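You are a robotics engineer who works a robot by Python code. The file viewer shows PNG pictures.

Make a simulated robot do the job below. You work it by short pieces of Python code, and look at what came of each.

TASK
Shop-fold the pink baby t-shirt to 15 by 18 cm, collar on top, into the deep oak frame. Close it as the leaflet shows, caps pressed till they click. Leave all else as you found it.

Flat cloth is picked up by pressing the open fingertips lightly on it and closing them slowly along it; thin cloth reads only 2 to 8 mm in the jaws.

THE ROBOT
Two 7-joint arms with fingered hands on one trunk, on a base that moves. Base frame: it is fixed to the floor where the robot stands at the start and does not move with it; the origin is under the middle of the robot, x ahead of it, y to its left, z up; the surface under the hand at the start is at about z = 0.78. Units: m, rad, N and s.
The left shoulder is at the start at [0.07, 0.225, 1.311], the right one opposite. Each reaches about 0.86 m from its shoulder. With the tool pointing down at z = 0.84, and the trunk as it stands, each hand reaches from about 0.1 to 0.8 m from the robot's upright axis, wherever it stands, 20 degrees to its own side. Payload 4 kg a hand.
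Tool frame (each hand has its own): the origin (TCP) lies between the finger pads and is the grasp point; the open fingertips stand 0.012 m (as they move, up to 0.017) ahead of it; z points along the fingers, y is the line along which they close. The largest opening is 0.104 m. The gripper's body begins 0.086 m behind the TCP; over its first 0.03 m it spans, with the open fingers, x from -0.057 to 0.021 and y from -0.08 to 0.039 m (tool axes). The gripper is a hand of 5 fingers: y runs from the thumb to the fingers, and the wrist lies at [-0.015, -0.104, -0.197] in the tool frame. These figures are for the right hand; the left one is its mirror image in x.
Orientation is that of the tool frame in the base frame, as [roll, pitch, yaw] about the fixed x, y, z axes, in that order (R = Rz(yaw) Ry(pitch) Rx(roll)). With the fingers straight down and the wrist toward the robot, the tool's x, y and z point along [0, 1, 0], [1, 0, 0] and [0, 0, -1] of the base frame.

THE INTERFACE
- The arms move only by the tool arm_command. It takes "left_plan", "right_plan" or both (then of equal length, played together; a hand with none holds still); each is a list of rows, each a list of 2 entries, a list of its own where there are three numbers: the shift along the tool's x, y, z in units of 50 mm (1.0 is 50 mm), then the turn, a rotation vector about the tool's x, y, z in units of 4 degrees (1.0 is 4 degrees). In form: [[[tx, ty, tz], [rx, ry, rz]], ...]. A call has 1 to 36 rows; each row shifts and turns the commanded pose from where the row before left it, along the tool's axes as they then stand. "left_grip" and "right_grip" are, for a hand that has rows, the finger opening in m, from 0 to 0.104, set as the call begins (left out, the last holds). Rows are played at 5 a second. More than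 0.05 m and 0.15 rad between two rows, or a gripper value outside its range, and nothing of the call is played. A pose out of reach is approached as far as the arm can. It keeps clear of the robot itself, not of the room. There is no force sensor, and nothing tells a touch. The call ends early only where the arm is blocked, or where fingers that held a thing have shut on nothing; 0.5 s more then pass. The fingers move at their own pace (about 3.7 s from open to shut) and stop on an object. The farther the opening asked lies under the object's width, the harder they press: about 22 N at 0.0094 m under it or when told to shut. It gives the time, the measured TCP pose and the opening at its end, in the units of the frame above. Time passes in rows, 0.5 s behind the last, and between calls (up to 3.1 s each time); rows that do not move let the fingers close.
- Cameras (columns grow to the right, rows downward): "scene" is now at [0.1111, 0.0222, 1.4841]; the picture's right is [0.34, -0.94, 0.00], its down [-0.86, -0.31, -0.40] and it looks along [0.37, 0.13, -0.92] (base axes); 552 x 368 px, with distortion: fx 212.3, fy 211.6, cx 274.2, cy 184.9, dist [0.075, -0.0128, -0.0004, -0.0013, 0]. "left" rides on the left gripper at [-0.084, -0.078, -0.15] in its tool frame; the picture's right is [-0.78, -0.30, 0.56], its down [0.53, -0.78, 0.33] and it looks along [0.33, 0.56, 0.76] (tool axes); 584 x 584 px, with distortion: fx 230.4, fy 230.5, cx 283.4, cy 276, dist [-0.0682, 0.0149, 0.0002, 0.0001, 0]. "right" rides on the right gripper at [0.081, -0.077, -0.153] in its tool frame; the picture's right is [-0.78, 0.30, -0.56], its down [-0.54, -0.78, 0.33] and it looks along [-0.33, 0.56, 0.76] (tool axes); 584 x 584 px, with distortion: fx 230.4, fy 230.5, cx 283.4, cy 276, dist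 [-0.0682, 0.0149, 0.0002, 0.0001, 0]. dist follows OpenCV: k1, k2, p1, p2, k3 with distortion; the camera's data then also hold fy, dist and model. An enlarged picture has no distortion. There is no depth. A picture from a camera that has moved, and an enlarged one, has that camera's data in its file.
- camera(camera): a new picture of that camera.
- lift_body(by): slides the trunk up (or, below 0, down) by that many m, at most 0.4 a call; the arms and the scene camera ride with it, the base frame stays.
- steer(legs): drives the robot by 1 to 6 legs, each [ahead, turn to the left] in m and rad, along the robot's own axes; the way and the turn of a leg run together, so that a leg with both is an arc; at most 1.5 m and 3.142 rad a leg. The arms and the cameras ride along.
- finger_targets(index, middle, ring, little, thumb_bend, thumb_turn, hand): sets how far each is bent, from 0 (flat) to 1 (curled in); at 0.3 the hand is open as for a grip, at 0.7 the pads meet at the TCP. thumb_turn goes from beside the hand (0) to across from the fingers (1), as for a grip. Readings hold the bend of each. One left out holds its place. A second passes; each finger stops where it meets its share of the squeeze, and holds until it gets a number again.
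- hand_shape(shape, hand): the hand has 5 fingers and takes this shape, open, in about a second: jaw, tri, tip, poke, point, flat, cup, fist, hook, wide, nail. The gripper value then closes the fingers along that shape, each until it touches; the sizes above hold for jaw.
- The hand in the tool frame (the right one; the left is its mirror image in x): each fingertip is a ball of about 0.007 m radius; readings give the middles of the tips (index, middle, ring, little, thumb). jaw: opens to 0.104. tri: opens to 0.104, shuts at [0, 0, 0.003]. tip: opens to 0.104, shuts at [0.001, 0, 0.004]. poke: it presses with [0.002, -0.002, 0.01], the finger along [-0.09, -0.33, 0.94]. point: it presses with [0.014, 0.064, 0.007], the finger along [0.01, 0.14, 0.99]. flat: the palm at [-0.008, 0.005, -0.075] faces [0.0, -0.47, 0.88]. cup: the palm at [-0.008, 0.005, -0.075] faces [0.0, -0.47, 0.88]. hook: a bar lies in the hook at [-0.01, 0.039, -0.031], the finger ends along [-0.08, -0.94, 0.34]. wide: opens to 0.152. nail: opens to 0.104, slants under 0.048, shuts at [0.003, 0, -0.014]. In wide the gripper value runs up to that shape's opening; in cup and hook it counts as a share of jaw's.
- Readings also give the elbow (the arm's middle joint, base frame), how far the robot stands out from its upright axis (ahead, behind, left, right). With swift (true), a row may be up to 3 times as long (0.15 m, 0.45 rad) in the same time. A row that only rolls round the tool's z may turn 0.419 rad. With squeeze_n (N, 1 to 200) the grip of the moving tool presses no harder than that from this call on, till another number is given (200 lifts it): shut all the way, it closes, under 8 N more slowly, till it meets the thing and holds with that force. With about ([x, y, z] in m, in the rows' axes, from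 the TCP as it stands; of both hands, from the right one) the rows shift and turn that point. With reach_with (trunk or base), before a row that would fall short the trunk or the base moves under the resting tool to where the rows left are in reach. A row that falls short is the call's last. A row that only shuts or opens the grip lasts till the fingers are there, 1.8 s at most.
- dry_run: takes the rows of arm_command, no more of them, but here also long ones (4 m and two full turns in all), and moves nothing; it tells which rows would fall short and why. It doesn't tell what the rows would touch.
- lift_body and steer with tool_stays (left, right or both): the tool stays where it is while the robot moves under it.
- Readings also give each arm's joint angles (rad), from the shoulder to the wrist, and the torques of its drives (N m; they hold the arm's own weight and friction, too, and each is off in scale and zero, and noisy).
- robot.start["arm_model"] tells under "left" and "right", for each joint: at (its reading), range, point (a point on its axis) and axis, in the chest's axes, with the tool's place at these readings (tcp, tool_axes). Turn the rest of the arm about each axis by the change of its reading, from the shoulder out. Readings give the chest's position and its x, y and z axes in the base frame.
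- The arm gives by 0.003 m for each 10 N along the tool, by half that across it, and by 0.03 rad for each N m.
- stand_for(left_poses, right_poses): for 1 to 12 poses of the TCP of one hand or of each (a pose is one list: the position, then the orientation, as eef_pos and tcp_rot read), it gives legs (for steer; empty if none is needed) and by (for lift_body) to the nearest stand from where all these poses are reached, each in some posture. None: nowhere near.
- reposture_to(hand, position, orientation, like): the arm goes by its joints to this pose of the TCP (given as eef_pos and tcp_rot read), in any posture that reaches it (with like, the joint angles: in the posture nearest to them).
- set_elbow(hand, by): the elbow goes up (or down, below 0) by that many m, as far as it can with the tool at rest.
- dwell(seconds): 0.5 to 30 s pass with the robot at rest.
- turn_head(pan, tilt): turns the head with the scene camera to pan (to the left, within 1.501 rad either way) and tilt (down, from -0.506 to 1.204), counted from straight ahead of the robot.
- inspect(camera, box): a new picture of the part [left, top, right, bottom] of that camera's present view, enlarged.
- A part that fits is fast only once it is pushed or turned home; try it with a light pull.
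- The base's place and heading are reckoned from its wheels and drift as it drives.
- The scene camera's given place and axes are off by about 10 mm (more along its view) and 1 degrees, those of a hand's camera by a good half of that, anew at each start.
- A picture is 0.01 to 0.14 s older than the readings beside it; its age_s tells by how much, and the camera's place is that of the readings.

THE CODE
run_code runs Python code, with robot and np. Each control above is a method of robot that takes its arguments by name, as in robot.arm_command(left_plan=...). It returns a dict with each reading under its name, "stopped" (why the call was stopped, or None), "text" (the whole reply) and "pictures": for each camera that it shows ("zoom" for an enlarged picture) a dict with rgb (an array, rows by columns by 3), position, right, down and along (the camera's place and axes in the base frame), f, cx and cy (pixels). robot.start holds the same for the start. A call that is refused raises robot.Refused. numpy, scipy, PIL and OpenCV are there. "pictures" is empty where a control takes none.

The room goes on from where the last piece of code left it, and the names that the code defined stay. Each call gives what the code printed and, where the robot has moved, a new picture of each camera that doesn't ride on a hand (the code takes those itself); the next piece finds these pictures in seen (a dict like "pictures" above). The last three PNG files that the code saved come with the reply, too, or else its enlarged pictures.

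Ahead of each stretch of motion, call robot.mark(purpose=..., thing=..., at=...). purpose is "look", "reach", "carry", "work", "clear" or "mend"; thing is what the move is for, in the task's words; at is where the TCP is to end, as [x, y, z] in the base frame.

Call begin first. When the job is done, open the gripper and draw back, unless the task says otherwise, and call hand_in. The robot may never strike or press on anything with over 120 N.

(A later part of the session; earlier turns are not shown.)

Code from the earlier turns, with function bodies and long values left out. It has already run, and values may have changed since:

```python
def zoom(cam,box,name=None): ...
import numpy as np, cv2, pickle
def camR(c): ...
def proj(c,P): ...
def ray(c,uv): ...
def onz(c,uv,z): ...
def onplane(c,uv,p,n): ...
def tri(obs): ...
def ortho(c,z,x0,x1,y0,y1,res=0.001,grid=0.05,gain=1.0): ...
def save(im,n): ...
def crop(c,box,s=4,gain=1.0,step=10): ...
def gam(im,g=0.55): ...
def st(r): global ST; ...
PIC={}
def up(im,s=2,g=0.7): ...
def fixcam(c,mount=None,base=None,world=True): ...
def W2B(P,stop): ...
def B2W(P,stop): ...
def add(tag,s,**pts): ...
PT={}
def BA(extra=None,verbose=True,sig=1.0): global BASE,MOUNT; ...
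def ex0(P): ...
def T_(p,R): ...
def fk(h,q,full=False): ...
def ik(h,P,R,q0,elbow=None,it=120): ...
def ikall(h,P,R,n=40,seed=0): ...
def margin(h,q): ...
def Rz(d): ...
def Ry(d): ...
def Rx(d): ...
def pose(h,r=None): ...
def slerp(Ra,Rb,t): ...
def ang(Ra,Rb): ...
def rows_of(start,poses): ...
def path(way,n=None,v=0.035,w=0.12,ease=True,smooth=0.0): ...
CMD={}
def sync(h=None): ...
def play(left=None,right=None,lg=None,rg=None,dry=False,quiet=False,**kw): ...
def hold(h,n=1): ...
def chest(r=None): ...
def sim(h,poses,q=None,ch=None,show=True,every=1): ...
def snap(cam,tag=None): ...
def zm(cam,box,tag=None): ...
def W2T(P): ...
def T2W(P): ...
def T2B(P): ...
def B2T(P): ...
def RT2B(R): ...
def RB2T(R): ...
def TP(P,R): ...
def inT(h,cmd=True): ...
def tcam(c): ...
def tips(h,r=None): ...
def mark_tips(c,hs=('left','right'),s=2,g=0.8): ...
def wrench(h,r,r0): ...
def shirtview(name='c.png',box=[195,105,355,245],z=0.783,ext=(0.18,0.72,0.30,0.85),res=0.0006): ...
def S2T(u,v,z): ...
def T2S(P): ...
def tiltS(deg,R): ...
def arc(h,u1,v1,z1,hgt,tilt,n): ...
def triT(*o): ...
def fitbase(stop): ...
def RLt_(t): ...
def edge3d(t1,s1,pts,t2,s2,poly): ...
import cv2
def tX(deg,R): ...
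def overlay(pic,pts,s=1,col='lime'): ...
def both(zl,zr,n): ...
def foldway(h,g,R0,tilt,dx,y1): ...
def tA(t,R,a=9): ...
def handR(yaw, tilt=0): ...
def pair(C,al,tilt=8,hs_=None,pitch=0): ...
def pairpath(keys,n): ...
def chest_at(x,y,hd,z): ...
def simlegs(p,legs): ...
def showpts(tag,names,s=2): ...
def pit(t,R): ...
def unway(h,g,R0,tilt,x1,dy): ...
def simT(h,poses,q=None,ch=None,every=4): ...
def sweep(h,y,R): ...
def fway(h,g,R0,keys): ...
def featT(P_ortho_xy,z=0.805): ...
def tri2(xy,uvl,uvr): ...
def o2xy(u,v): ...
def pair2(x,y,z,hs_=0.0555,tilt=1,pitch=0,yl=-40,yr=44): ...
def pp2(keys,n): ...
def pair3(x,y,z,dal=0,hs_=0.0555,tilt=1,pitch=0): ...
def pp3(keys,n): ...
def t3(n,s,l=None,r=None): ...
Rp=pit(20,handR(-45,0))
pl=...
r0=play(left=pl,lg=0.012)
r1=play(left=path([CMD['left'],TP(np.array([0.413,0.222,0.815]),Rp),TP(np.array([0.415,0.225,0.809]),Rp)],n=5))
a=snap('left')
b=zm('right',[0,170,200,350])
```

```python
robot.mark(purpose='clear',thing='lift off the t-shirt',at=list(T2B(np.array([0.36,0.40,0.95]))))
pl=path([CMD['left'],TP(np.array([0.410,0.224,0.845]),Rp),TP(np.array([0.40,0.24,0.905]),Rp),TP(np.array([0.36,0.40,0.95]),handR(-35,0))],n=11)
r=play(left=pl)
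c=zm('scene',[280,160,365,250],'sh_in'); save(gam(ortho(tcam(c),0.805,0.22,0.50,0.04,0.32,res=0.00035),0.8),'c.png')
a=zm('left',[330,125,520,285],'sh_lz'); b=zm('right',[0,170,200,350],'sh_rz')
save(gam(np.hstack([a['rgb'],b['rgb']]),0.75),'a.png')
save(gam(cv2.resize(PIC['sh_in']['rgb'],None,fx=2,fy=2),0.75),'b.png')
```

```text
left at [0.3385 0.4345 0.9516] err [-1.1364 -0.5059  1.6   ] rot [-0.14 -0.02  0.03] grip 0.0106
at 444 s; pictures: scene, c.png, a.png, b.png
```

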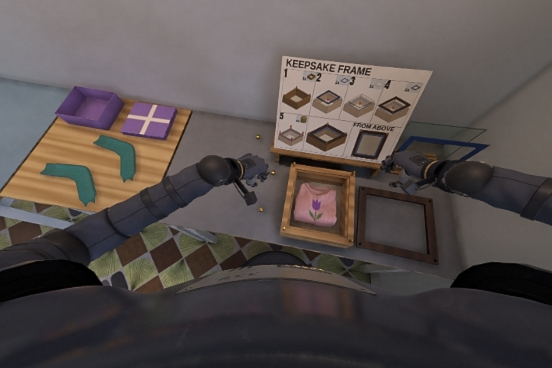

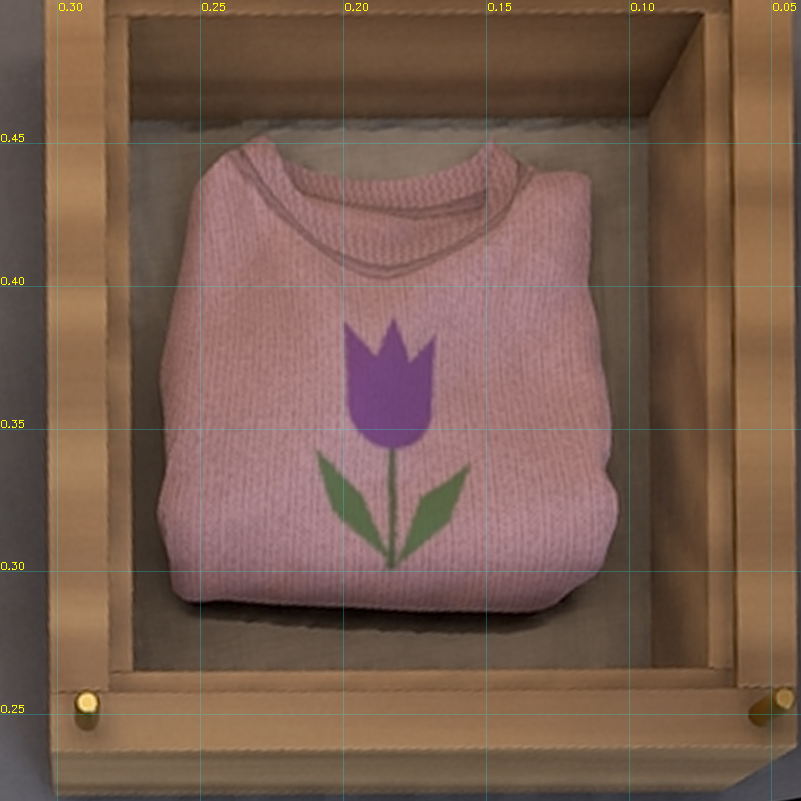

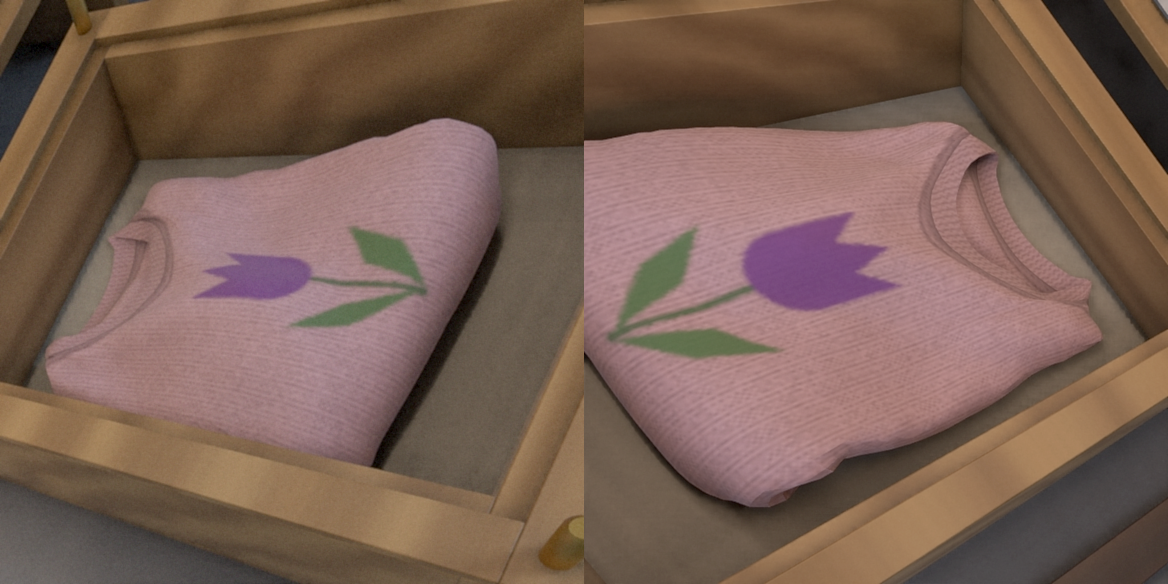

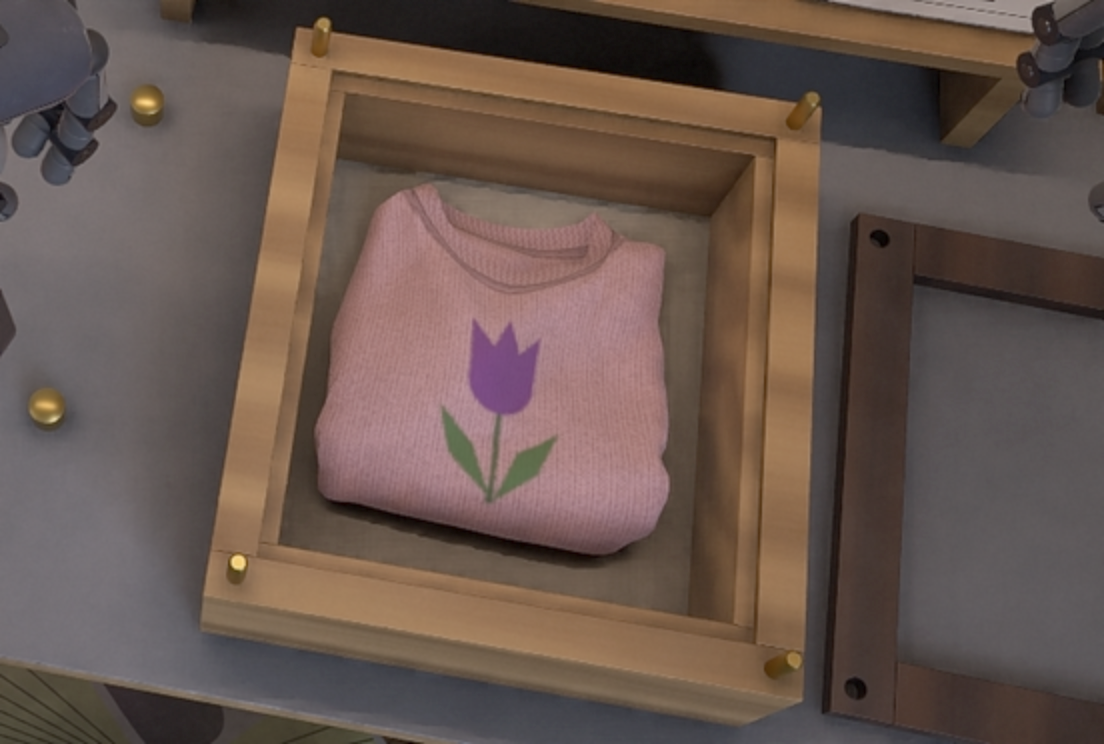

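```python
t3('base',(489,501),(426,293),(611,338))
t3('leafL',(441,405),(290,326),(696,227))
t3('leafR',(558,435),(351,226),(781,350))
t3('tipL',(473,318),(194,297),(852,212))
t3('collarR',(594,213),(108,236),(1091,281))
t3('collarL',(429,184),(49,340),(996,152))
t3('shR',(663,248),(158,183),(1101,338))
cs=tcam('sh_in')
for n,uv,z in [('left max',(315,432),0.81),('left mid',(331,340),0.81),('right max',(669,490),0.812),('right mid',(667,420),0.805),('fold mid',(480,535),0.803),('fold R',(600,555),0.803)]:
    print(n,onz(cs,(uv[0]/2-0.25,uv[1]/2-0.25),z).round(4))
```

```text
base (array([0.2974, 0.1855, 0.8201]), [0.0005, 0.0004, 0.0003])
leafL (array([0.3346, 0.212 , 0.8286]), [0.0002, 0.0001, 0.0001])
leafR (array([0.332 , 0.1588, 0.8227]), [0.0005, 0.0003, 0.0003])
tipL (array([0.379 , 0.2021, 0.826 ]), [0.0003, 0.0004, 0.0001])
collarR (array([0.4601, 0.1447, 0.7867]), [0.0005, 0.0003, 0.0002])
collarL (array([0.4542, 0.2256, 0.8015]), [0.0024, 0.0016, 0.001])
shR (array([0.4439, 0.1119, 0.7922]), [0.0007, 0.0006, 0.0002])
left max [0.3179 0.2647 0.81  ]
left mid [0.3629 0.2638 0.81  ]
right max [0.3191 0.1054 0.812 ]
right mid [0.3538 0.1068 0.805 ]
fold mid [0.2861 0.1849 0.803 ]
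fold R [0.2867 0.1314 0.803 ]
at 444 s; pictures: none, as the robot has not moved
```

```python
cs=tcam('sh_in')
def px(u,v): return (u/2-0.25,v/2-0.25)
for n,uv in [('holeFL',(879,237)),('holeNL',(855,687))]:
    P=W2T(PT[n]); print(n,P.round(4),onz(cs,px(*uv),P[2]).round(4))
obs={'pinFL':(323,22),'pinFR':(813,97),'pinNL':(237,562),'pinNR':(793,660),'rebFL':(331,70),'rebFR':(777,139),'rebNL':(258,553),'rebNR':(754,641)}
A_=[];B_=[]
for n,uv in obs.items():
    P=W2T(PT[n]); Q=onz(cs,px(*uv),0.885 if 'pin' in n else 0.8605); A_.append(P[:2]); B_.append(Q[:2]); print(n,P.round(4),Q.round(4))
def rigid2(A_,B_):
    A_=np.array(A_);B_=np.array(B_); a0_=A_.mean(0); b0_=B_.mean(0); H=(A_-a0_).T@(B_-b0_); th=np.arctan2(H[0,1]-H[1,0],H[0,0]+H[1,1]); return a0_,b0_,np.degrees(th)
print(rigid2(A_,B_))
c=zm('scene',[385,110,500,190],'rack_s'); save(gam(cv2.resize(c['rgb'],None,fx=2,fy=2),0.75),'a.png')
```

```text
holeFL [0.4721 0.0062 0.7876] [0.4712 0.0072 0.7876]
holeNL [0.2526 0.0124 0.7876] [0.2523 0.013  0.7876]
pinFL [0.4849 0.2911 0.886 ] [0.4862 0.2916 0.885 ]
pinFR [0.4851 0.0715 0.8849] [0.4872 0.072  0.885 ]
pinNL [0.2359 0.2912 0.885 ] [0.237  0.2901 0.885 ]
pinNR [0.2353 0.0721 0.8847] [0.2381 0.0709 0.885 ]
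rebFL [0.4758 0.2829 0.8609] [0.4757 0.2843 0.8605]
rebFR [0.4755 0.0791 0.8604] [0.4767 0.0797 0.8605]
rebNL [0.2461 0.284  0.8619] [0.2475 0.2821 0.8605]
rebNR [0.245  0.0792 0.8603] [0.2482 0.079  0.8605]
(array([0.3605, 0.1814]), array([0.3621, 0.1812]), np.float64(0.407457103407383))
at 444 s; pictures: a.png
```

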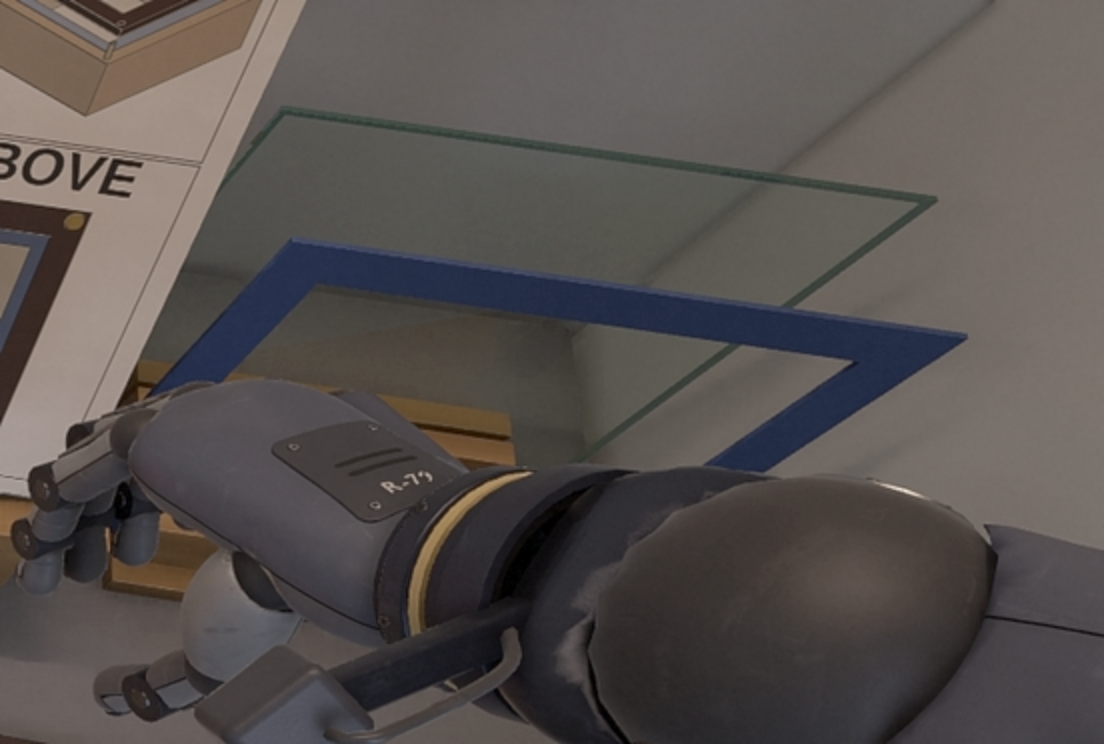

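```python
cr=tcam('rack_s')
print('corner',onz(cr,px(570,335),0.78),onz(cr,px(586,458),0.78))
for n,uv,z in [('matTL',(291,239),0.988),('matTR',(966,336),0.988),('glassTL',(283,108),0.99),('glassTR',(936,198),0.99)]:
    print(n,W2T(PT[n]).round(4),onz(cr,px(*uv),z).round(4))
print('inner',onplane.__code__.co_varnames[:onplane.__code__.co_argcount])
def onX(cam,uv,X):
    o=cam['position']; d=ray(cam,uv); d=d[1] if isinstance(d,tuple) else d; return o+d*(X-o[0])/d[0]
print(onX(cr,px(315,285),0.5954),onX(cr,px(858,362),0.5954))
BC=np.array([0.3621,0.1812,0]); BAn=0.36
def BX(x,y,z): return BC+Rz(BAn)@np.array([x,y,0])+[0,0,z]
Rm=handR(0,0)
pr=path([CMD['right'],TP(np.array([0.52,-0.13,1.04]),handR(8,0)),TP(np.array([0.595,-0.185,1.03]),Rm),TP(np.array([0.595,-0.185,0.976]),Rm)],n=14)
q=simT('right',pr,every=3)
print(B2T(chest()[0]), np.array(ST['right_joint angles']))
```

```text
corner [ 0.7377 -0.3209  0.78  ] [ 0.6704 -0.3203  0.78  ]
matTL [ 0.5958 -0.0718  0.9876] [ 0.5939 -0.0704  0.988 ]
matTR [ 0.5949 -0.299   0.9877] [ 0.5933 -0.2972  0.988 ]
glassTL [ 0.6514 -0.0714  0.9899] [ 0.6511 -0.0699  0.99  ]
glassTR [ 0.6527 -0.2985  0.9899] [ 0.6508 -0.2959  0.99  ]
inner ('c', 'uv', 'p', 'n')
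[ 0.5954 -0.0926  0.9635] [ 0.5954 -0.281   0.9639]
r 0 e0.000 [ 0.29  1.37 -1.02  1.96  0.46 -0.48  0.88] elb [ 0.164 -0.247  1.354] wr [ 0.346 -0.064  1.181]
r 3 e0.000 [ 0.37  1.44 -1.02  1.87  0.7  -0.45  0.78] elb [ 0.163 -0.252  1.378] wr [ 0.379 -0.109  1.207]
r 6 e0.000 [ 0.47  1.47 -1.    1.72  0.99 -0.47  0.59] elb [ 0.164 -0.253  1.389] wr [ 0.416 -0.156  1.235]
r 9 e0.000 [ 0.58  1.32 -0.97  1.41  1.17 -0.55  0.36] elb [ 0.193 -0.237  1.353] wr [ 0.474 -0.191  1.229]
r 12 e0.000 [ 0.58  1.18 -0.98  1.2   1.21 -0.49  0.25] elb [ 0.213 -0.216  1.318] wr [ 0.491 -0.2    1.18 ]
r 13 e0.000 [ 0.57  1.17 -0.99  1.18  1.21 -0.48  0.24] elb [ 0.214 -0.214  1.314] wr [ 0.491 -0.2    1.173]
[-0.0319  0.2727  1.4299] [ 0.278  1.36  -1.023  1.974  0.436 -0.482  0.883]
at 444 s; pictures: none, as the robot has not moved
```

```python
def swivel(h,q,dz,ch=None):
    cp,cR=ch or chest(); q=np.array(q,float); p0,R0,pts,_=fk(h,q,True); z0=(cR@pts[3])[2]
    for it in range(400):
        p,R,pts,axs=fk(h,q,True); z=(cR@pts[3])[2]
        if abs(z-z0-dz)<0.002: break
        J=np.vstack([np.cross(axs,p-pts).T,axs.T]); nv=np.linalg.svd(J)[2][-1]
        g=(cR@fk(h,q+1e-4*nv,True)[2][3])[2]-z
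        q=q+nv*0.01*np.sign(g)*np.sign(z0+dz-z); q,_=ik(h,p0,R0,q)
    return q
def plateR(th,yaw=90+BAn): return Rz(yaw-90)@Rx(th)@handR(90,0)
def hinge(phi,yh=0.056,zh=0.8555,rad=0.19,thmax=62,dx=0):
    th=phi if phi<35 else 35+(phi-35)*(thmax-35)/(88-35)
    return TP(BX(dx,yh-rad*np.sin(np.radians(phi)),zh+rad*np.cos(np.radians(phi))),plateR(th))
def matpath(X0):
    Rm=handR(0,0)
    p1=path([CMD['right'],TP(np.array([X0-0.07,-0.13,1.04]),handR(8,0)),TP(np.array([X0,-0.184,1.02]),Rm),TP(np.array([X0,-0.184,0.976]),Rm)],n=12)
    h0=hinge(20); 
    p2=path([p1[-1],TP(np.array([X0,-0.184,1.04]),Rm),TP(np.array([0.52,-0.175,1.09]),handR(8,0)),TP(np.array([0.43,-0.08,1.10]),handR(60,0)),TP(np.array([0.37,0.10,1.09]),plateR(10)),(h0[0]+[0,0,0.03],h0[1]),h0],n=28)
    p3=[hinge(f) for f in np.linspace(25,88,14)]
    return p1,p2,p3
cp,cR=chest()
for dzT,de in [(-0.12,-0.10),(-0.12,-0.17)]:
    ch=(cp+[0,0,dzT],cR); print('trunk',dzT,'elbow',de)
    q0=sim('right',[CMD['right']]*1,ch=ch,show=False)[-1]; q0=swivel('right',q0,de,ch)
    p1,p2,p3=matpath(0.594)
    q=simT('right',p1,q=q0,ch=ch,every=6); q=simT('right',p2,q=q[-1],ch=ch,every=5); q=simT('right',p3,q=q[-1],ch=ch,every=4)
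```

```text
trunk -0.12 elbow -0.1
r 0 e0.000 [ 2.07  1.63 -2.53  2.2   0.88 -0.66  0.64] elb [ 0.134 -0.262  1.292] wr [ 0.347 -0.065  1.181]
r 6 e0.000 [ 2.16  1.59 -2.39  1.78  1.28 -0.74  0.39] elb [ 0.147 -0.26   1.302] wr [ 0.435 -0.167  1.233]
r 11 e0.000 [ 1.94  1.32 -2.49  1.44  1.46 -0.41  0.44] elb [ 0.223 -0.233  1.329] wr [ 0.49  -0.199  1.173]
r 0 e0.000 [ 1.97  1.33 -2.48  1.45  1.46 -0.45  0.42] elb [ 0.218 -0.235  1.33 ] wr [ 0.49  -0.199  1.184]
r 5 e0.000 [ 2.32  1.7  -2.32  1.75  1.38 -0.94  0.17] elb [ 0.122 -0.263  1.281] wr [ 0.427 -0.204  1.281]
r 10 e0.000 [ 2.35  1.81 -2.25  1.86  1.63 -1.08 -0.34] elb [ 0.096 -0.263  1.256] wr [ 0.397 -0.199  1.292]
r 15 e0.000 [ 2.37  1.82 -2.26  1.93  1.86 -1.23 -0.74] elb [ 0.095 -0.262  1.253] wr [ 0.391 -0.178  1.297]
r 20 e0.000 [ 2.37  1.65 -2.45  2.14  2.07 -1.   -0.92] elb [ 0.134 -0.262  1.288] wr [ 0.385 -0.08   1.275]
r 25 e0.000 [ 2.02  1.3  -2.46  2.21  2.53 -0.46 -1.39] elb [ 0.227 -0.23   1.34 ] wr [0.378 0.007 1.207]
r 27 e0.000 [ 1.92  1.27 -2.43  2.18  2.58 -0.43 -1.49] elb [ 0.236 -0.226  1.333] wr [0.378 0.007 1.184]
r 0 e0.000 [ 1.76  1.36 -2.31  2.12  2.72 -0.52 -1.71] elb [ 0.214 -0.238  1.312] wr [ 0.378 -0.021  1.162]
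r 4 e0.000 [ 0.1   1.37 -0.71  1.85  2.83 -0.9  -2.03] elb [ 0.154 -0.249  1.232] wr [ 0.379 -0.102  1.076]
r 8 e0.000 [-0.04  1.16 -0.57  1.52  2.84 -1.23 -2.18] elb [ 0.137 -0.229  1.167] wr [ 0.379 -0.151  0.988]
r 12 e0.000 [ 0.07  0.9  -0.63  1.07  2.81 -1.57 -2.29] elb [ 0.15  -0.179  1.097] wr [ 0.379 -0.174  0.888]
r 13 e0.000 [ 0.12  0.83 -0.65  0.92  2.8  -1.67 -2.32] elb [ 0.159 -0.161  1.081] wr [ 0.379 -0.176  0.863]
trunk -0.12 elbow -0.17
r 0 e0.000 [ 2.07  1.63 -2.53  2.2   0.88 -0.66  0.64] elb [ 0.134 -0.262  1.292] wr [ 0.347 -0.065  1.181]
r 6 e0.000 [ 2.16  1.59 -2.39  1.78  1.28 -0.74  0.39] elb [ 0.147 -0.26   1.302] wr [ 0.435 -0.167  1.233]
r 11 e0.000 [ 1.94  1.32 -2.49  1.44  1.46 -0.41  0.44] elb [ 0.223 -0.233  1.329] wr [ 0.49  -0.199  1.173]
r 0 e0.000 [ 1.97  1.33 -2.48  1.45  1.46 -0.45  0.42] elb [ 0.218 -0.235  1.33 ] wr [ 0.49  -0.199  1.184]
r 5 e0.000 [ 2.32  1.7  -2.32  1.75  1.38 -0.94  0.17] elb [ 0.122 -0.263  1.281] wr [ 0.427 -0.204  1.281]
r 10 e0.000 [ 2.35  1.81 -2.25  1.86  1.63 -1.08 -0.34] elb [ 0.096 -0.263  1.256] wr [ 0.397 -0.199  1.292]
r 15 e0.000 [ 2.37  1.82 -2.26  1.93  1.86 -1.23 -0.74] elb [ 0.095 -0.262  1.253] wr [ 0.391 -0.178  1.297]
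r 20 e0.000 [ 2.37  1.65 -2.45  2.14  2.07 -1.   -0.92] elb [ 0.134 -0.262  1.288] wr [ 0.385 -0.08   1.275]
r 25 e0.000 [ 2.02  1.3  -2.46  2.21  2.53 -0.46 -1.39] elb [ 0.227 -0.23   1.34 ] wr [0.378 0.007 1.207]
r 27 e0.000 [ 1.92  1.27 -2.43  2.18  2.58 -0.43 -1.49] elb [ 0.236 -0.226  1.333] wr [0.378 0.007 1.184]
r 0 e0.000 [ 1.76  1.36 -2.31  2.12  2.72 -0.52 -1.71] elb [ 0.214 -0.238  1.312] wr [ 0.378 -0.021  1.162]
r 4 e0.000 [ 0.1   1.37 -0.71  1.85  2.83 -0.9  -2.03] elb [ 0.154 -0.249  1.232] wr [ 0.379 -0.102  1.076]
r 8 e0.000 [-0.04  1.16 -0.57  1.52  2.84 -1.23 -2.18] elb [ 0.137 -0.229  1.167] wr [ 0.379 -0.151  0.988]
r 12 e0.000 [ 0.07  0.9  -0.63  1.07  2.81 -1.57 -2.29] elb [ 0.15  -0.179  1.097] wr [ 0.379 -0.174  0.888]
r 13 e0.000 [ 0.12  0.83 -0.65  0.92  2.8  -1.67 -2.32] elb [ 0.159 -0.161  1.081] wr [ 0.379 -0.176  0.863]
at 444 s; pictures: none, as the robot has not moved
```

```python
c=snap('scene','s_m0'); save(gam(c['rgb'],0.8),'s_m0.png') 
c=snap('right','r_m0'); save(gam(c['rgb'],0.8),'r_m0.png')
print({k:v for k,v in ST.items() if k not in('pictures','text')})
print(inT('right'),inT('left'))
q0=np.array(ST['right_joint angles'])
for dz in(-0.1,-0.15,-0.2,-0.25):
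    q=swivel('right',q0,dz); cp,cR=chest(); p,R,pts,_=fk('right',q,True); print(dz,q.round(2),B2T((pts@cR.T+cp)[3]).round(3))
print(robot.start['arm_model']['right'])
```

```text
{'stopped': None, 'time_s': 444.2, 'left_eef_pos': [0.3385, 0.4345, 0.9516], 'left_tcp_rot': [3.14, 0.002, 1.047], 'left_gripper_width': 0.0106, 'left_shape': 'jaw', 'left_bend': [0.65, 0.65, 0.66, 0.66, 0.66, 1.0], 'left_fingertips': [[-0.0063, 0.0128, 0.0036], [0.011, 0.0125, 0.0041], [0.028, 0.0128, 0.0001], [0.0419, 0.0143, -0.0118], [-0.0001, -0.0141, 0.0026]], 'left_joint angles': [0.283, 0.583, -0.955, 1.916, 0.424, -0.955, 0.236], 'left_joint torques': [7.62, 1.63, 3.56, 5.29, 0.02, 0.73, -0.12], 'left_elbow': [0.014, 0.696, 1.16], 'right_eef_pos': [0.4448, 0.0426, 0.9809], 'right_tcp_rot': [3.138, 0.0, 2.098], 'right_gripper_width': 0.0306, 'right_shape': 'jaw', 'right_bend': [0.59, 0.58, 0.59, 0.59, 0.58, 1.0], 'right_fingertips': [[0.0053, 0.0213, 0.0037], [-0.0125, 0.0219, 0.0042], [-0.0281, 0.0224, 0.0004], [-0.0429, 0.024, -0.0118], [-0.0015, -0.0231, 0.0026]], 'right_joint angles': [0.278, 1.36, -1.023, 1.974, 0.436, -0.482, 0.883], 'right_joint torques': [5.79, 10.25, 5.81, 2.46, -0.21, 0.61, 0.01], 'right_elbow': [0.2, -0.225, 1.35], "left joints allow a turn about the tool's z of": [3.665, -1.745], 'trunk travel left (down, up)': [-0.925, 0.015], 'robot x, y, heading': [-0.0409, 0.2781, 0.264], 'stands out': [0.47, 0.27, 0.47, 0.62], 'chest position': [-0.0398, 0.2743, 1.4299], 'chest axes': [[0.9664, 0.257, -0.0002], [-0.257, 0.9664, 0.0001], [0.0002, -0.0001, 1.0]], 'head pan, tilt': [-0.002, 1.15]}
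(array([0.43, 0.  , 0.98]), array([[-0.4226,  0.9063, -0.    ],
       [ 0.9063,  0.4226, -0.    ],
       [-0.    ,  0.    , -1.    ]])) (array([0.36, 0.4 , 0.95]), array([[ 0.5736,  0.8192,  0.    ],
       [ 0.8192, -0.5736, -0.    ],
       [-0.    , -0.    , -1.    ]]))
-0.1 [-0.33  1.   -0.14  1.97  0.71 -0.73  0.23] [ 0.084 -0.215  1.251]
-0.15 [-0.35  0.77  0.03  1.97  0.74 -0.89 -0.02] [ 0.055 -0.175  1.201]
-0.2 [-0.31  0.51  0.2   1.97  0.71 -1.08 -0.26] [ 0.037 -0.112  1.152]
-0.25 [-0.14  0.07  0.5   1.97  0.55 -1.38 -0.7 ] [0.053 0.027 1.102]
{'at': [0.1775, -0.12793, -0.90443, 2.18794, -0.47456, -1.93749, 0.6449], 'range': [[-1.15192, 2.96706], [-0.40143, 2.56563], [-2.56563, 2.56563], [0.03491, 2.51327], [-2.86234, 2.86234], [-2.00713, 2.00713], [-3.00197, 3.00197]], 'point': [[0.0699, -0.1553, 0.0], [0.0699, -0.2253, 0.0], [0.0872, -0.2126, -0.0966], [0.1395, -0.1675, -0.318], [0.1869, -0.1007, -0.2586], [0.2671, 0.0178, -0.1037], [0.3002, 0.0177, -0.1476]], 'axis': [[0.0, -1.0, -0.0002], [-0.9843, 0.0, -0.1766], [0.1752, 0.1279, -0.9762], [0.7876, -0.6132, 0.061], [0.3804, 0.5617, 0.7347], [0.4791, -0.7992, 0.363], [0.6021, -0.0017, -0.7984]], 'slides': [False, False, False, False, False, False, False], 'tcp': [0.3716, 0.0324, -0.3009], 'tool_axes': [[0.0011, 1.0, -0.0013], [1.0, -0.0011, 0.0003], [0.0003, -0.0013, -1.0]]}
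at 444 s; pictures: s_m0.png, r_m0.png
```

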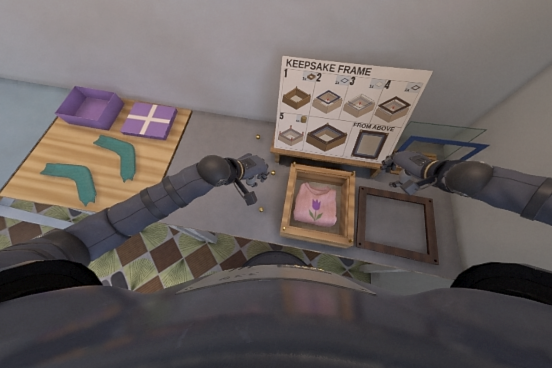

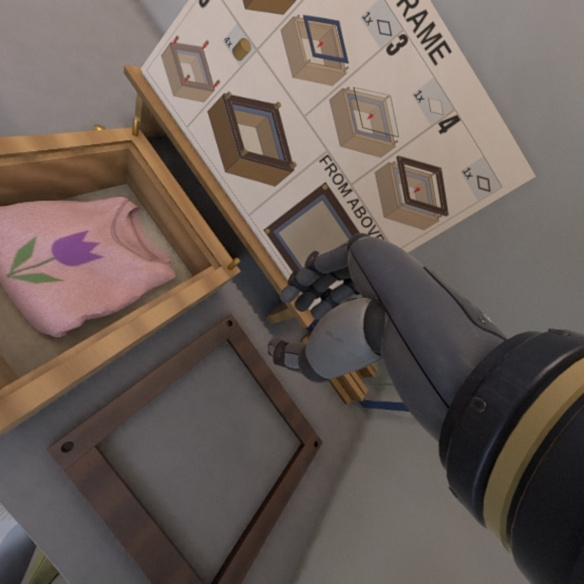

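```python
c=zm('right',[260,0,470,240]); save(gam(c['rgb'],0.8),'a.png')
c=zm('scene',[380,110,500,190],'rack0'); save(gam(c['rgb'],0.7),'b.png')
c=zm('scene',[270,50,440,175]); save(gam(c['rgb'],0.8),'c.png')
```

```text
at 444 s; pictures: a.png, b.png, c.png
```

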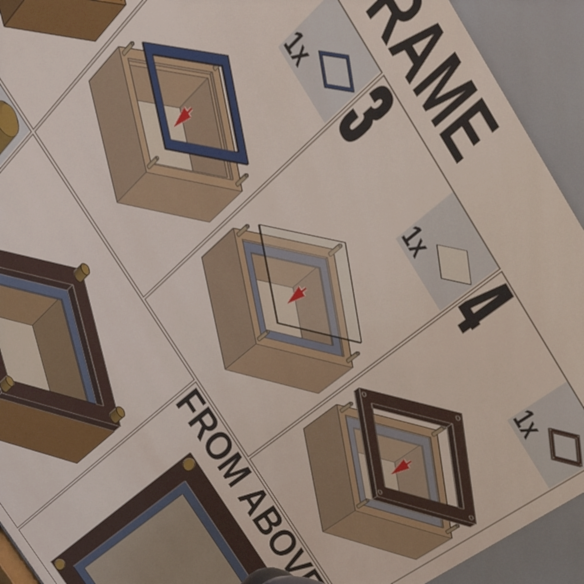

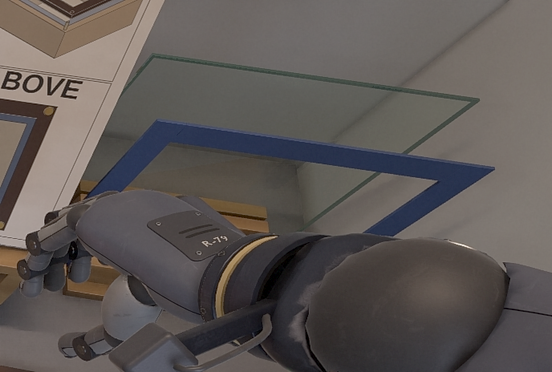

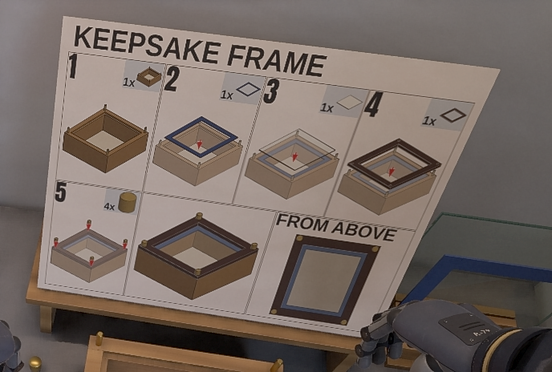

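```python
q0=np.array(ST['right_joint angles']); cp,cR=chest()
p1,p2,p3=matpath(0.594)
def run_sim(de,dz,show=False):
    q=swivel('right',q0,de)
    ch=(cp+[0,0,dz],cR)
    # trunk lowered with tool staying
    for k in np.linspace(0,1,8)[1:]:
        c_=(cp+[0,0,dz*k],cR); q=sim('right',[CMD['right']],q=q,ch=c_,show=False)[-1]
    P=p1+p2+p3
    qs=sim('right',P,q=q,ch=ch,show=False)
    el=np.array([B2T((fk('right',q_,True)[2]@cR.T+ch[0])[3]) for q_ in qs])
    wr=np.array([B2T((fk('right',q_,True)[2]@cR.T+ch[0])[5]) for q_ in qs])
    er=max(np.linalg.norm(cR@fk('right',q_,True)[0]+ch[0]-p[0]) for q_,p in zip(qs,P))
    print(de,dz,'minY elb %.3f wr %.3f err %.3f'%(el[:,1].min(),wr[:,1].min(),er),'qmax',np.abs(np.array(qs)).max(0).round(2),'end',qs[-1].round(2),el[-1].round(3))
    if show: simT('right',P,q=q,ch=ch)
for de in(-0.15,-0.2,-0.25):
    for dz in (0,-0.05,-0.1,-0.15,-0.2):
        run_sim(de,dz)
```

```text
-0.15 0 minY elb -0.229 wr -0.204 err 0.033 qmax [0.4  1.04 0.41 2.06 2.12 1.98 2.53] end [ 0.27  0.47 -0.08  0.3   2.05 -1.94 -2.45] [ 0.197 -0.065  1.15 ]
-0.15 -0.05 minY elb -0.231 wr -0.204 err 0.003 qmax [0.4  1.07 0.98 2.13 2.84 1.99 2.54] end [ 0.4   0.54 -0.98  0.19  2.84 -1.99 -2.54] [ 0.226 -0.068  1.116]
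-0.15 -0.1 minY elb -0.236 wr -0.204 err 0.000 qmax [0.34 1.14 0.58 2.19 2.22 1.89 2.14] end [ 0.07  0.54  0.    0.79  2.21 -1.89 -2.14] [ 0.143 -0.096  1.048]
-0.15 -0.15 minY elb -0.245 wr -0.204 err 0.000 qmax [0.33 1.24 0.62 2.24 2.29 1.8  1.97] end [-0.06  0.58  0.08  1.09  2.29 -1.8  -1.97] [ 0.109 -0.115  1.003]
-0.15 -0.2 minY elb -0.254 wr -0.204 err 0.000 qmax [0.46 1.4  0.62 2.28 2.38 1.71 1.85] end [-0.16  0.64  0.12  1.31  2.38 -1.71 -1.85] [ 0.089 -0.137  0.967]
-0.2 0 minY elb -0.187 wr -0.204 err 0.032 qmax [0.4  0.83 0.49 2.06 1.97 1.99 2.53] end [ 0.26  0.46  0.    0.3   1.97 -1.95 -2.45] [ 0.196 -0.064  1.149]
-0.2 -0.05 minY elb -0.191 wr -0.204 err 0.003 qmax [0.4  0.85 0.98 2.13 2.84 1.99 2.54] end [ 0.4   0.54 -0.98  0.19  2.84 -1.99 -2.54] [ 0.226 -0.068  1.116]
-0.2 -0.1 minY elb -0.195 wr -0.204 err 0.000 qmax [0.3  0.89 0.57 2.19 2.   1.98 2.09] end [ 0.08  0.44  0.24  0.79  1.99 -1.98 -2.09] [ 0.143 -0.072  1.036]
-0.2 -0.15 minY elb -0.201 wr -0.204 err 0.000 qmax [0.37 0.96 0.58 2.24 2.03 1.95 1.86] end [-0.02  0.41  0.36  1.09  2.03 -1.95 -1.86] [ 0.111 -0.071  0.98 ]
-0.2 -0.2 minY elb -0.211 wr -0.204 err 0.000 qmax [0.47 1.04 0.54 2.28 2.05 1.94 1.67] end [-0.07  0.38  0.46  1.31  2.05 -1.94 -1.67] [ 0.096 -0.065  0.925]
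-0.25 0 minY elb -0.084 wr -0.204 err 0.032 qmax [0.4  0.46 0.71 2.06 1.97 1.99 2.53] end [ 0.26  0.46 -0.    0.3   1.97 -1.95 -2.45] [ 0.196 -0.064  1.149]
-0.25 -0.05 minY elb -0.106 wr -0.204 err 0.003 qmax [0.43 0.54 0.98 2.13 2.84 1.99 2.54] end [ 0.4   0.54 -0.98  0.19  2.84 -1.99 -2.54] [ 0.226 -0.068  1.116]
-0.25 -0.1 minY elb -0.141 wr -0.204 err 0.000 qmax [0.48 0.68 0.71 2.19 1.97 1.99 2.08] end [ 0.08  0.43  0.25  0.79  1.97 -1.99 -2.08] [ 0.143 -0.07   1.035]
-0.25 -0.15 minY elb -0.170 wr -0.204 err 0.000 qmax [0.56 0.81 0.66 2.24 1.97 1.99 1.85] end [-0.01  0.38  0.41  1.09  1.97 -1.99 -1.85] [ 0.114 -0.061  0.976]
-0.25 -0.2 minY elb -0.193 wr -0.204 err 0.000 qmax [0.63 0.94 0.56 2.28 2.   1.99 1.64] end [-0.04  0.33  0.52  1.31  2.   -1.99 -1.64] [ 0.1   -0.052  0.921]
at 444 s; pictures: none, as the robot has not moved
```

```python
robot.mark(purpose='reach',thing='blue mat',at=list(T2W(np.array([0.594,-0.184,0.976]))))
r=st(robot.set_elbow(hand='right',by=-0.18)); print(r['stopped'],np.round(r['right_joint angles'],2),B2T(np.array(r['right_elbow'])))
r=st(robot.lift_body(by=-0.15,tool_stays='both')); print(r['stopped'],r['text'][:300]); sync()
print(np.round(r['right_joint angles'],2),B2T(np.array(r['right_elbow'])),inT('right'),inT('left'),r['chest position'])
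```

```text
None [-0.34  0.66  0.11  1.97  0.74 -0.98 -0.13] [ 0.0448 -0.1488  1.178 ]
None time_s: 449.1
left_eef_pos: [0.3387, 0.4345, 0.9516]
left_tcp_rot: [-3.142, 0.002, 1.047]
left_gripper_width: 0.0106
left_shape: jaw
left_bend: [0.65, 0.65, 0.66, 0.66, 0.66, 1.0]
left_fingertips: [[-0.0063, 0.0128, 0.0036], [0.011, 0.0125, 0.0041], [0.028, 0.0128, 0.0001], [0.0419, 0.0143, -0.0118]
[-0.25  0.83  0.31  2.26  0.92 -1.33  0.07] [ 0.0827 -0.1862  1.065 ] (array([ 0.4309, -0.0003,  0.9814]), array([[-0.4266,  0.9044,  0.0051],
       [ 0.9044,  0.4266,  0.0024],
       [ 0.    ,  0.0056, -1.    ]])) (array([0.359 , 0.3996, 0.9516]), array([[ 0.5731,  0.8195, -0.0008],
       [ 0.8195, -0.5731, -0.0019],
       [-0.002 ,  0.0004, -1.    ]])) [-0.0399, 0.2743, 1.2808]
at 449 s; pictures: scene
```

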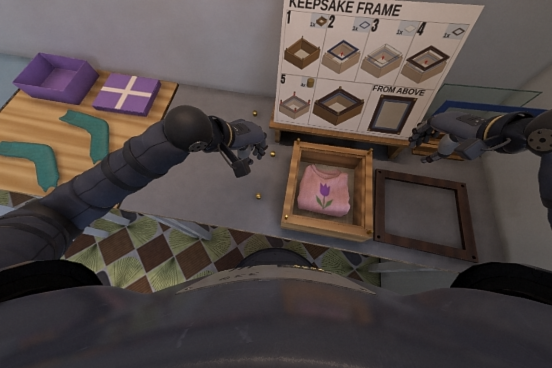

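```python
Rm=handR(0,0)
pa=path([CMD['right'],TP(np.array([0.524,-0.13,1.035]),handR(8,0)),TP(np.array([0.594,-0.184,1.018]),Rm)],n=10)
simT('right',pa)
r=play(right=pa,rg=0.026)
print(r['stopped'],inT('right',False))
c=snap('right','r_m1'); save(gam(c['rgb'],0.7),'a.png')
c=zm('right',[200,200,420,420],'r_m1z'); save(gam(c['rgb'],0.7),'b.png')
c=zm('scene',[420,60,552,148],'s_m1z'); save(gam(c['rgb'],0.7),'c.png')
```

```text
r 0 e0.000 [-0.24  0.84  0.33  2.23  0.93 -1.34  0.07] elb [ 0.086 -0.189  1.067] wr [ 0.348 -0.067  1.182]
r 4 e0.000 [-0.06  0.96  0.37  1.95  0.99 -1.38  0.09] elb [ 0.13  -0.206  1.096] wr [ 0.406 -0.14   1.221]
r 8 e0.000 [ 0.27  1.01  0.13  1.54  0.93 -1.29  0.06] elb [ 0.189 -0.201  1.118] wr [ 0.484 -0.195  1.217]
r 9 e0.000 [ 0.3   1.    0.1   1.51  0.92 -1.28  0.06] elb [ 0.194 -0.199  1.118] wr [ 0.49  -0.199  1.215]
right at [ 0.6225 -0.1271  1.0173] err [-0.6961 -0.4958 -0.7   ] rot [-0.15  0.37 -0.13] grip 0.0268
None (array([ 0.5933, -0.1844,  1.0173]), array([[ 0.0023,  1.    , -0.0066],
       [ 1.    , -0.0023, -0.002 ],
       [-0.002 , -0.0066, -1.    ]]))
at 452 s; pictures: scene, a.png, b.png, c.png
```

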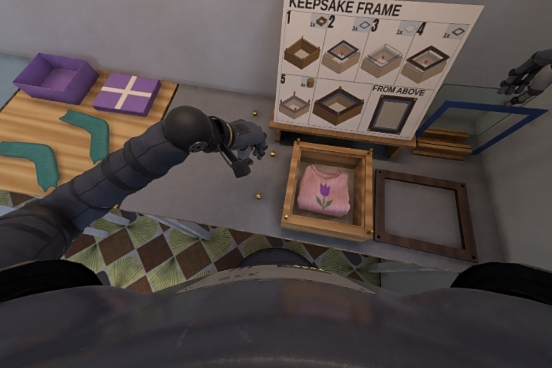

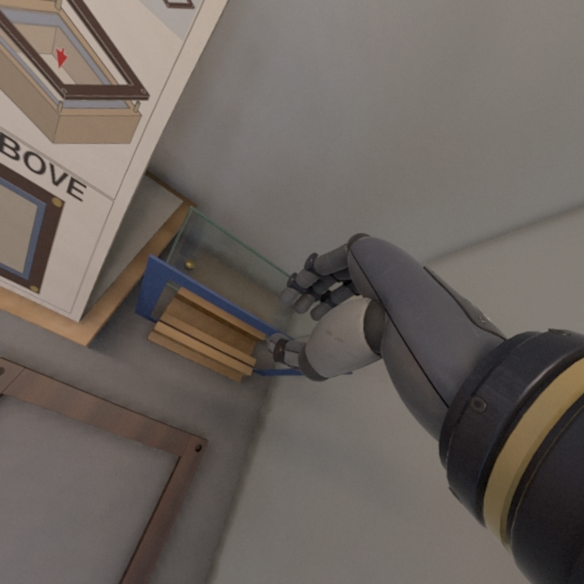

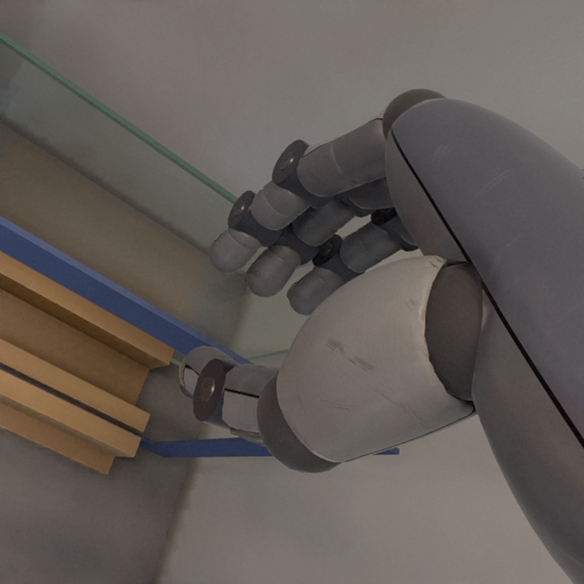

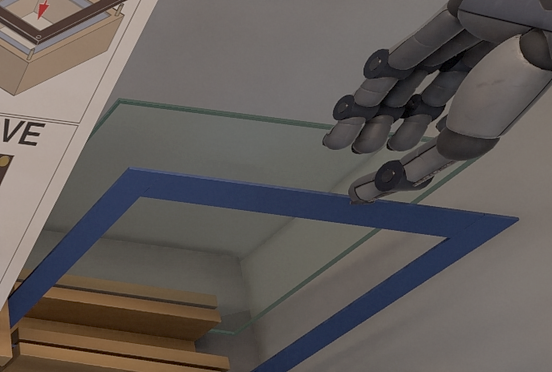

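```python
c=zm('right',[130,190,230,290],'r_m1c'); save(gam(c['rgb'],0.7),'a.png')
c=zm('scene',[435,75,485,108],'s_m1l'); save(gam(c['rgb'],0.7),'b.png')
c=zm('scene',[502,85,552,118],'s_m1r'); save(gam(c['rgb'],0.7),'c.png')
```

```text
at 452 s; pictures: a.png, b.png, c.png
```

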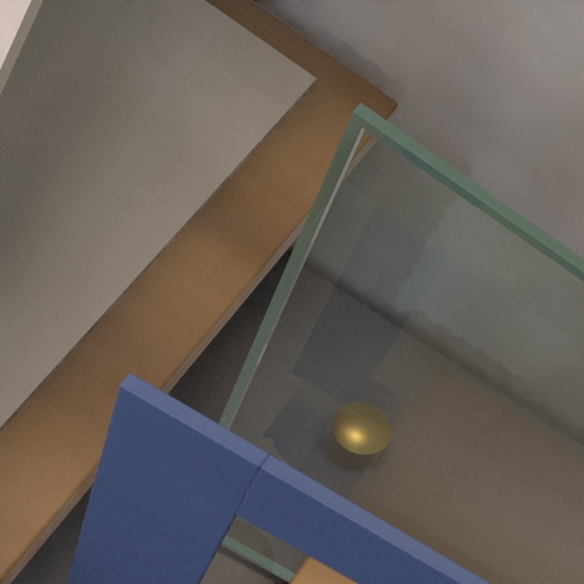

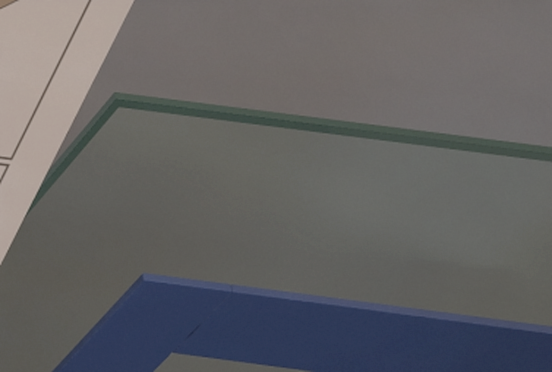

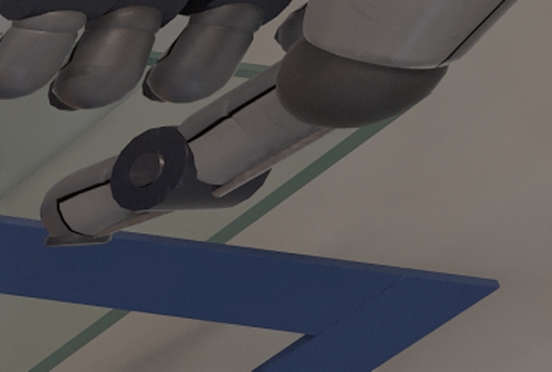

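```python
print('matTL',triT(('r_m1c',1,(125,380)),('s_m1l',1,(143,277))))
print('matTR',triT(('r_m1z',1,(398,451)),('s_m1r',1,(498,283))))
print('glsTL',triT(('r_m1c',1,(357,110)),('s_m1l',1,(116,95))))
for z in(0.985,0.988,0.991):
    print(z,onz(tcam('r_m1c'),(125,380),z),onz(tcam('r_m1z'),(398,451),z),onz(tcam('r_m1c'),(357,110),z),onz(tcam('r_m1z'),(0,218),z),onz(tcam('r_m1z'),(240,358),z),onz(tcam('r_m1z'),(0,36),z),onz(tcam('r_m1z'),(232,198),z))
print('mat thick',onz(tcam('r_m1c'),(130,374),0.988)-onz(tcam('r_m1c'),(120,386),0.988))
print('glass thick',onz(tcam('r_m1c'),(361,104),0.988)-onz(tcam('r_m1c'),(353,116),0.988))
print(B2T(tips('right')))
```

```text
matTL (array([ 0.5923, -0.0703,  0.9893]), [0.0001, 0.0001])
matTR (array([ 0.5919, -0.2963,  0.9896]), [0.0, 0.0])
glsTL (array([ 0.6508, -0.0704,  0.9898]), [0.0003, 0.0003])
0.985 [ 0.5939 -0.0697  0.985 ] [ 0.5938 -0.3013  0.985 ] [ 0.654  -0.0697  0.985 ] [ 0.5944 -0.1117  0.985 ] [ 0.5942 -0.2125  0.985 ] [ 0.6539 -0.0783  0.985 ] [ 0.6537 -0.1861  0.985 ]
0.988 [ 0.5927 -0.0702  0.988 ] [ 0.5925 -0.298   0.988 ] [ 0.6518 -0.0702  0.988 ] [ 0.5932 -0.1115  0.988 ] [ 0.593  -0.2107  0.988 ] [ 0.6517 -0.0787  0.988 ] [ 0.6515 -0.1847  0.988 ]
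0.991 [ 0.5915 -0.0707  0.991 ] [ 0.5913 -0.2948  0.991 ] [ 0.6496 -0.0707  0.991 ] [ 0.5919 -0.1113  0.991 ] [ 0.5918 -0.2089  0.991 ] [ 0.6495 -0.079   0.991 ] [ 0.6493 -0.1833  0.991 ]
mat thick [0.0022 0.     0.    ]
glass thick [0.0029 0.0002 0.    ]
[[ 0.6132 -0.1786  1.0134]
 [ 0.613  -0.1966  1.0132]
 [ 0.6136 -0.2128  1.0182]
 [ 0.616  -0.2274  1.0291]
 [ 0.5725 -0.1847  1.0136]]
at 452 s; pictures: none, as the robot has not moved
```

```python
G=TP(np.array([0.5927,-0.1835,0.9805]),Rm)
pb=path([CMD['right'],G],n=4)
r=play(right=pb,rg=0.02)
r0=r
r=play(right=hold('right',4),rg=0.0,squeeze_n=10)
print(r['stopped'],inT('right',False),r['right_gripper_width'],np.round(r['right_fingertips'],4))
c=zm('right',[200,200,420,420],'r_m2z'); save(gam(c['rgb'],0.7),'b.png')
c=zm('scene',[420,60,552,148],'s_m2z'); save(gam(c['rgb'],0.7),'c.png')
```

```text
right at [ 0.6212 -0.1271  0.9799] err [-0.6578 -0.8816 -0.6   ] rot [-0.14  0.31 -0.13] grip 0.02
right at [ 0.6212 -0.1271  0.9802] err [-0.6578 -0.8816 -0.3   ] rot [-0.14  0.31  0.16] grip 0.0
None (array([ 0.592 , -0.1843,  0.9802]), array([[-0.0027,  1.    , -0.0056],
       [ 1.    ,  0.0027, -0.002 ],
       [-0.002 , -0.0056, -1.    ]])) 0.0 [[ 0.0048  0.0059  0.0043]
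 [-0.0116  0.0065  0.0042]
 [-0.0282  0.0053 -0.0003]
 [-0.0431  0.0052 -0.0111]
 [-0.0001 -0.0065  0.0033]]
at 455 s; pictures: scene, b.png, c.png
```

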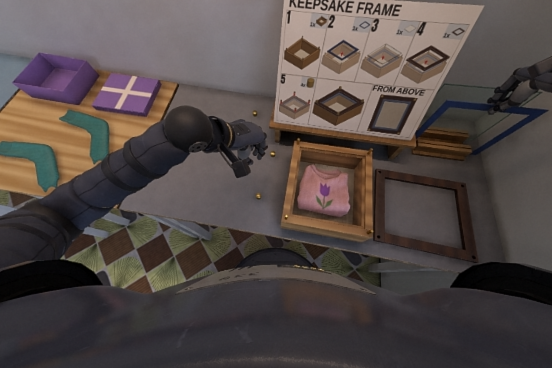

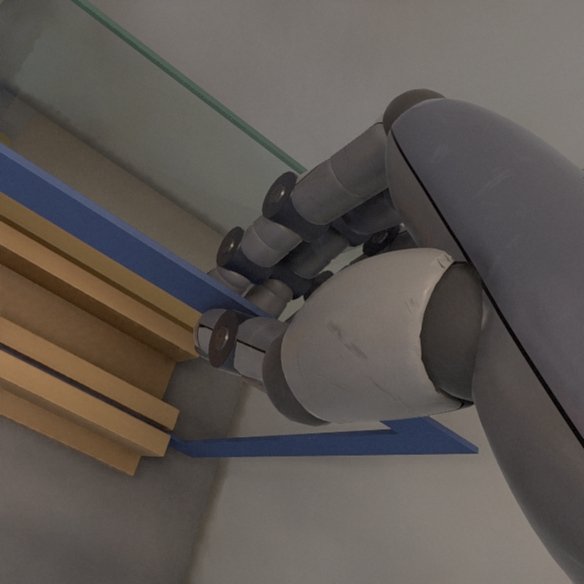

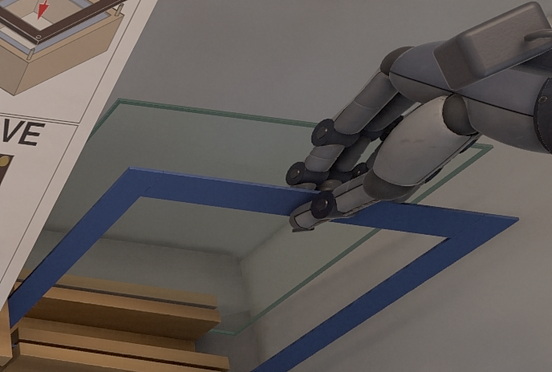

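```python
robot.mark(purpose='carry',thing='blue mat',at=list(T2W(BX(0,-0.134,0.862))))
pc=path([CMD['right'],TP(np.array([0.5927,-0.1835,1.04]),Rm)],n=6)
r=play(right=pc)
c=snap('right','r_m3'); save(gam(c['rgb'],0.7),'a.png')
c=zm('right',[110,200,370,460],'r_m3z'); save(gam(c['rgb'],0.7),'b.png')
c=zm('scene',[402,50,552,150],'s_m3z'); save(gam(c['rgb'],0.7),'c.png')
print(r['stopped'],r['right_gripper_width'],np.round(r['right_fingertips'],4))
```

```text
right at [ 0.6211 -0.127   1.0394] err [-0.7578 -0.7816 -0.6   ] rot [-0.14  0.31 -0.13] grip 0.0
None 0.0 [[ 0.0063  0.0069  0.0039]
 [-0.0104  0.0062  0.003 ]
 [-0.0276  0.0039  0.0008]
 [-0.0427  0.0037 -0.0118]
 [ 0.0012 -0.0058  0.0028]]
at 456 s; pictures: scene, a.png, b.png, c.png
```

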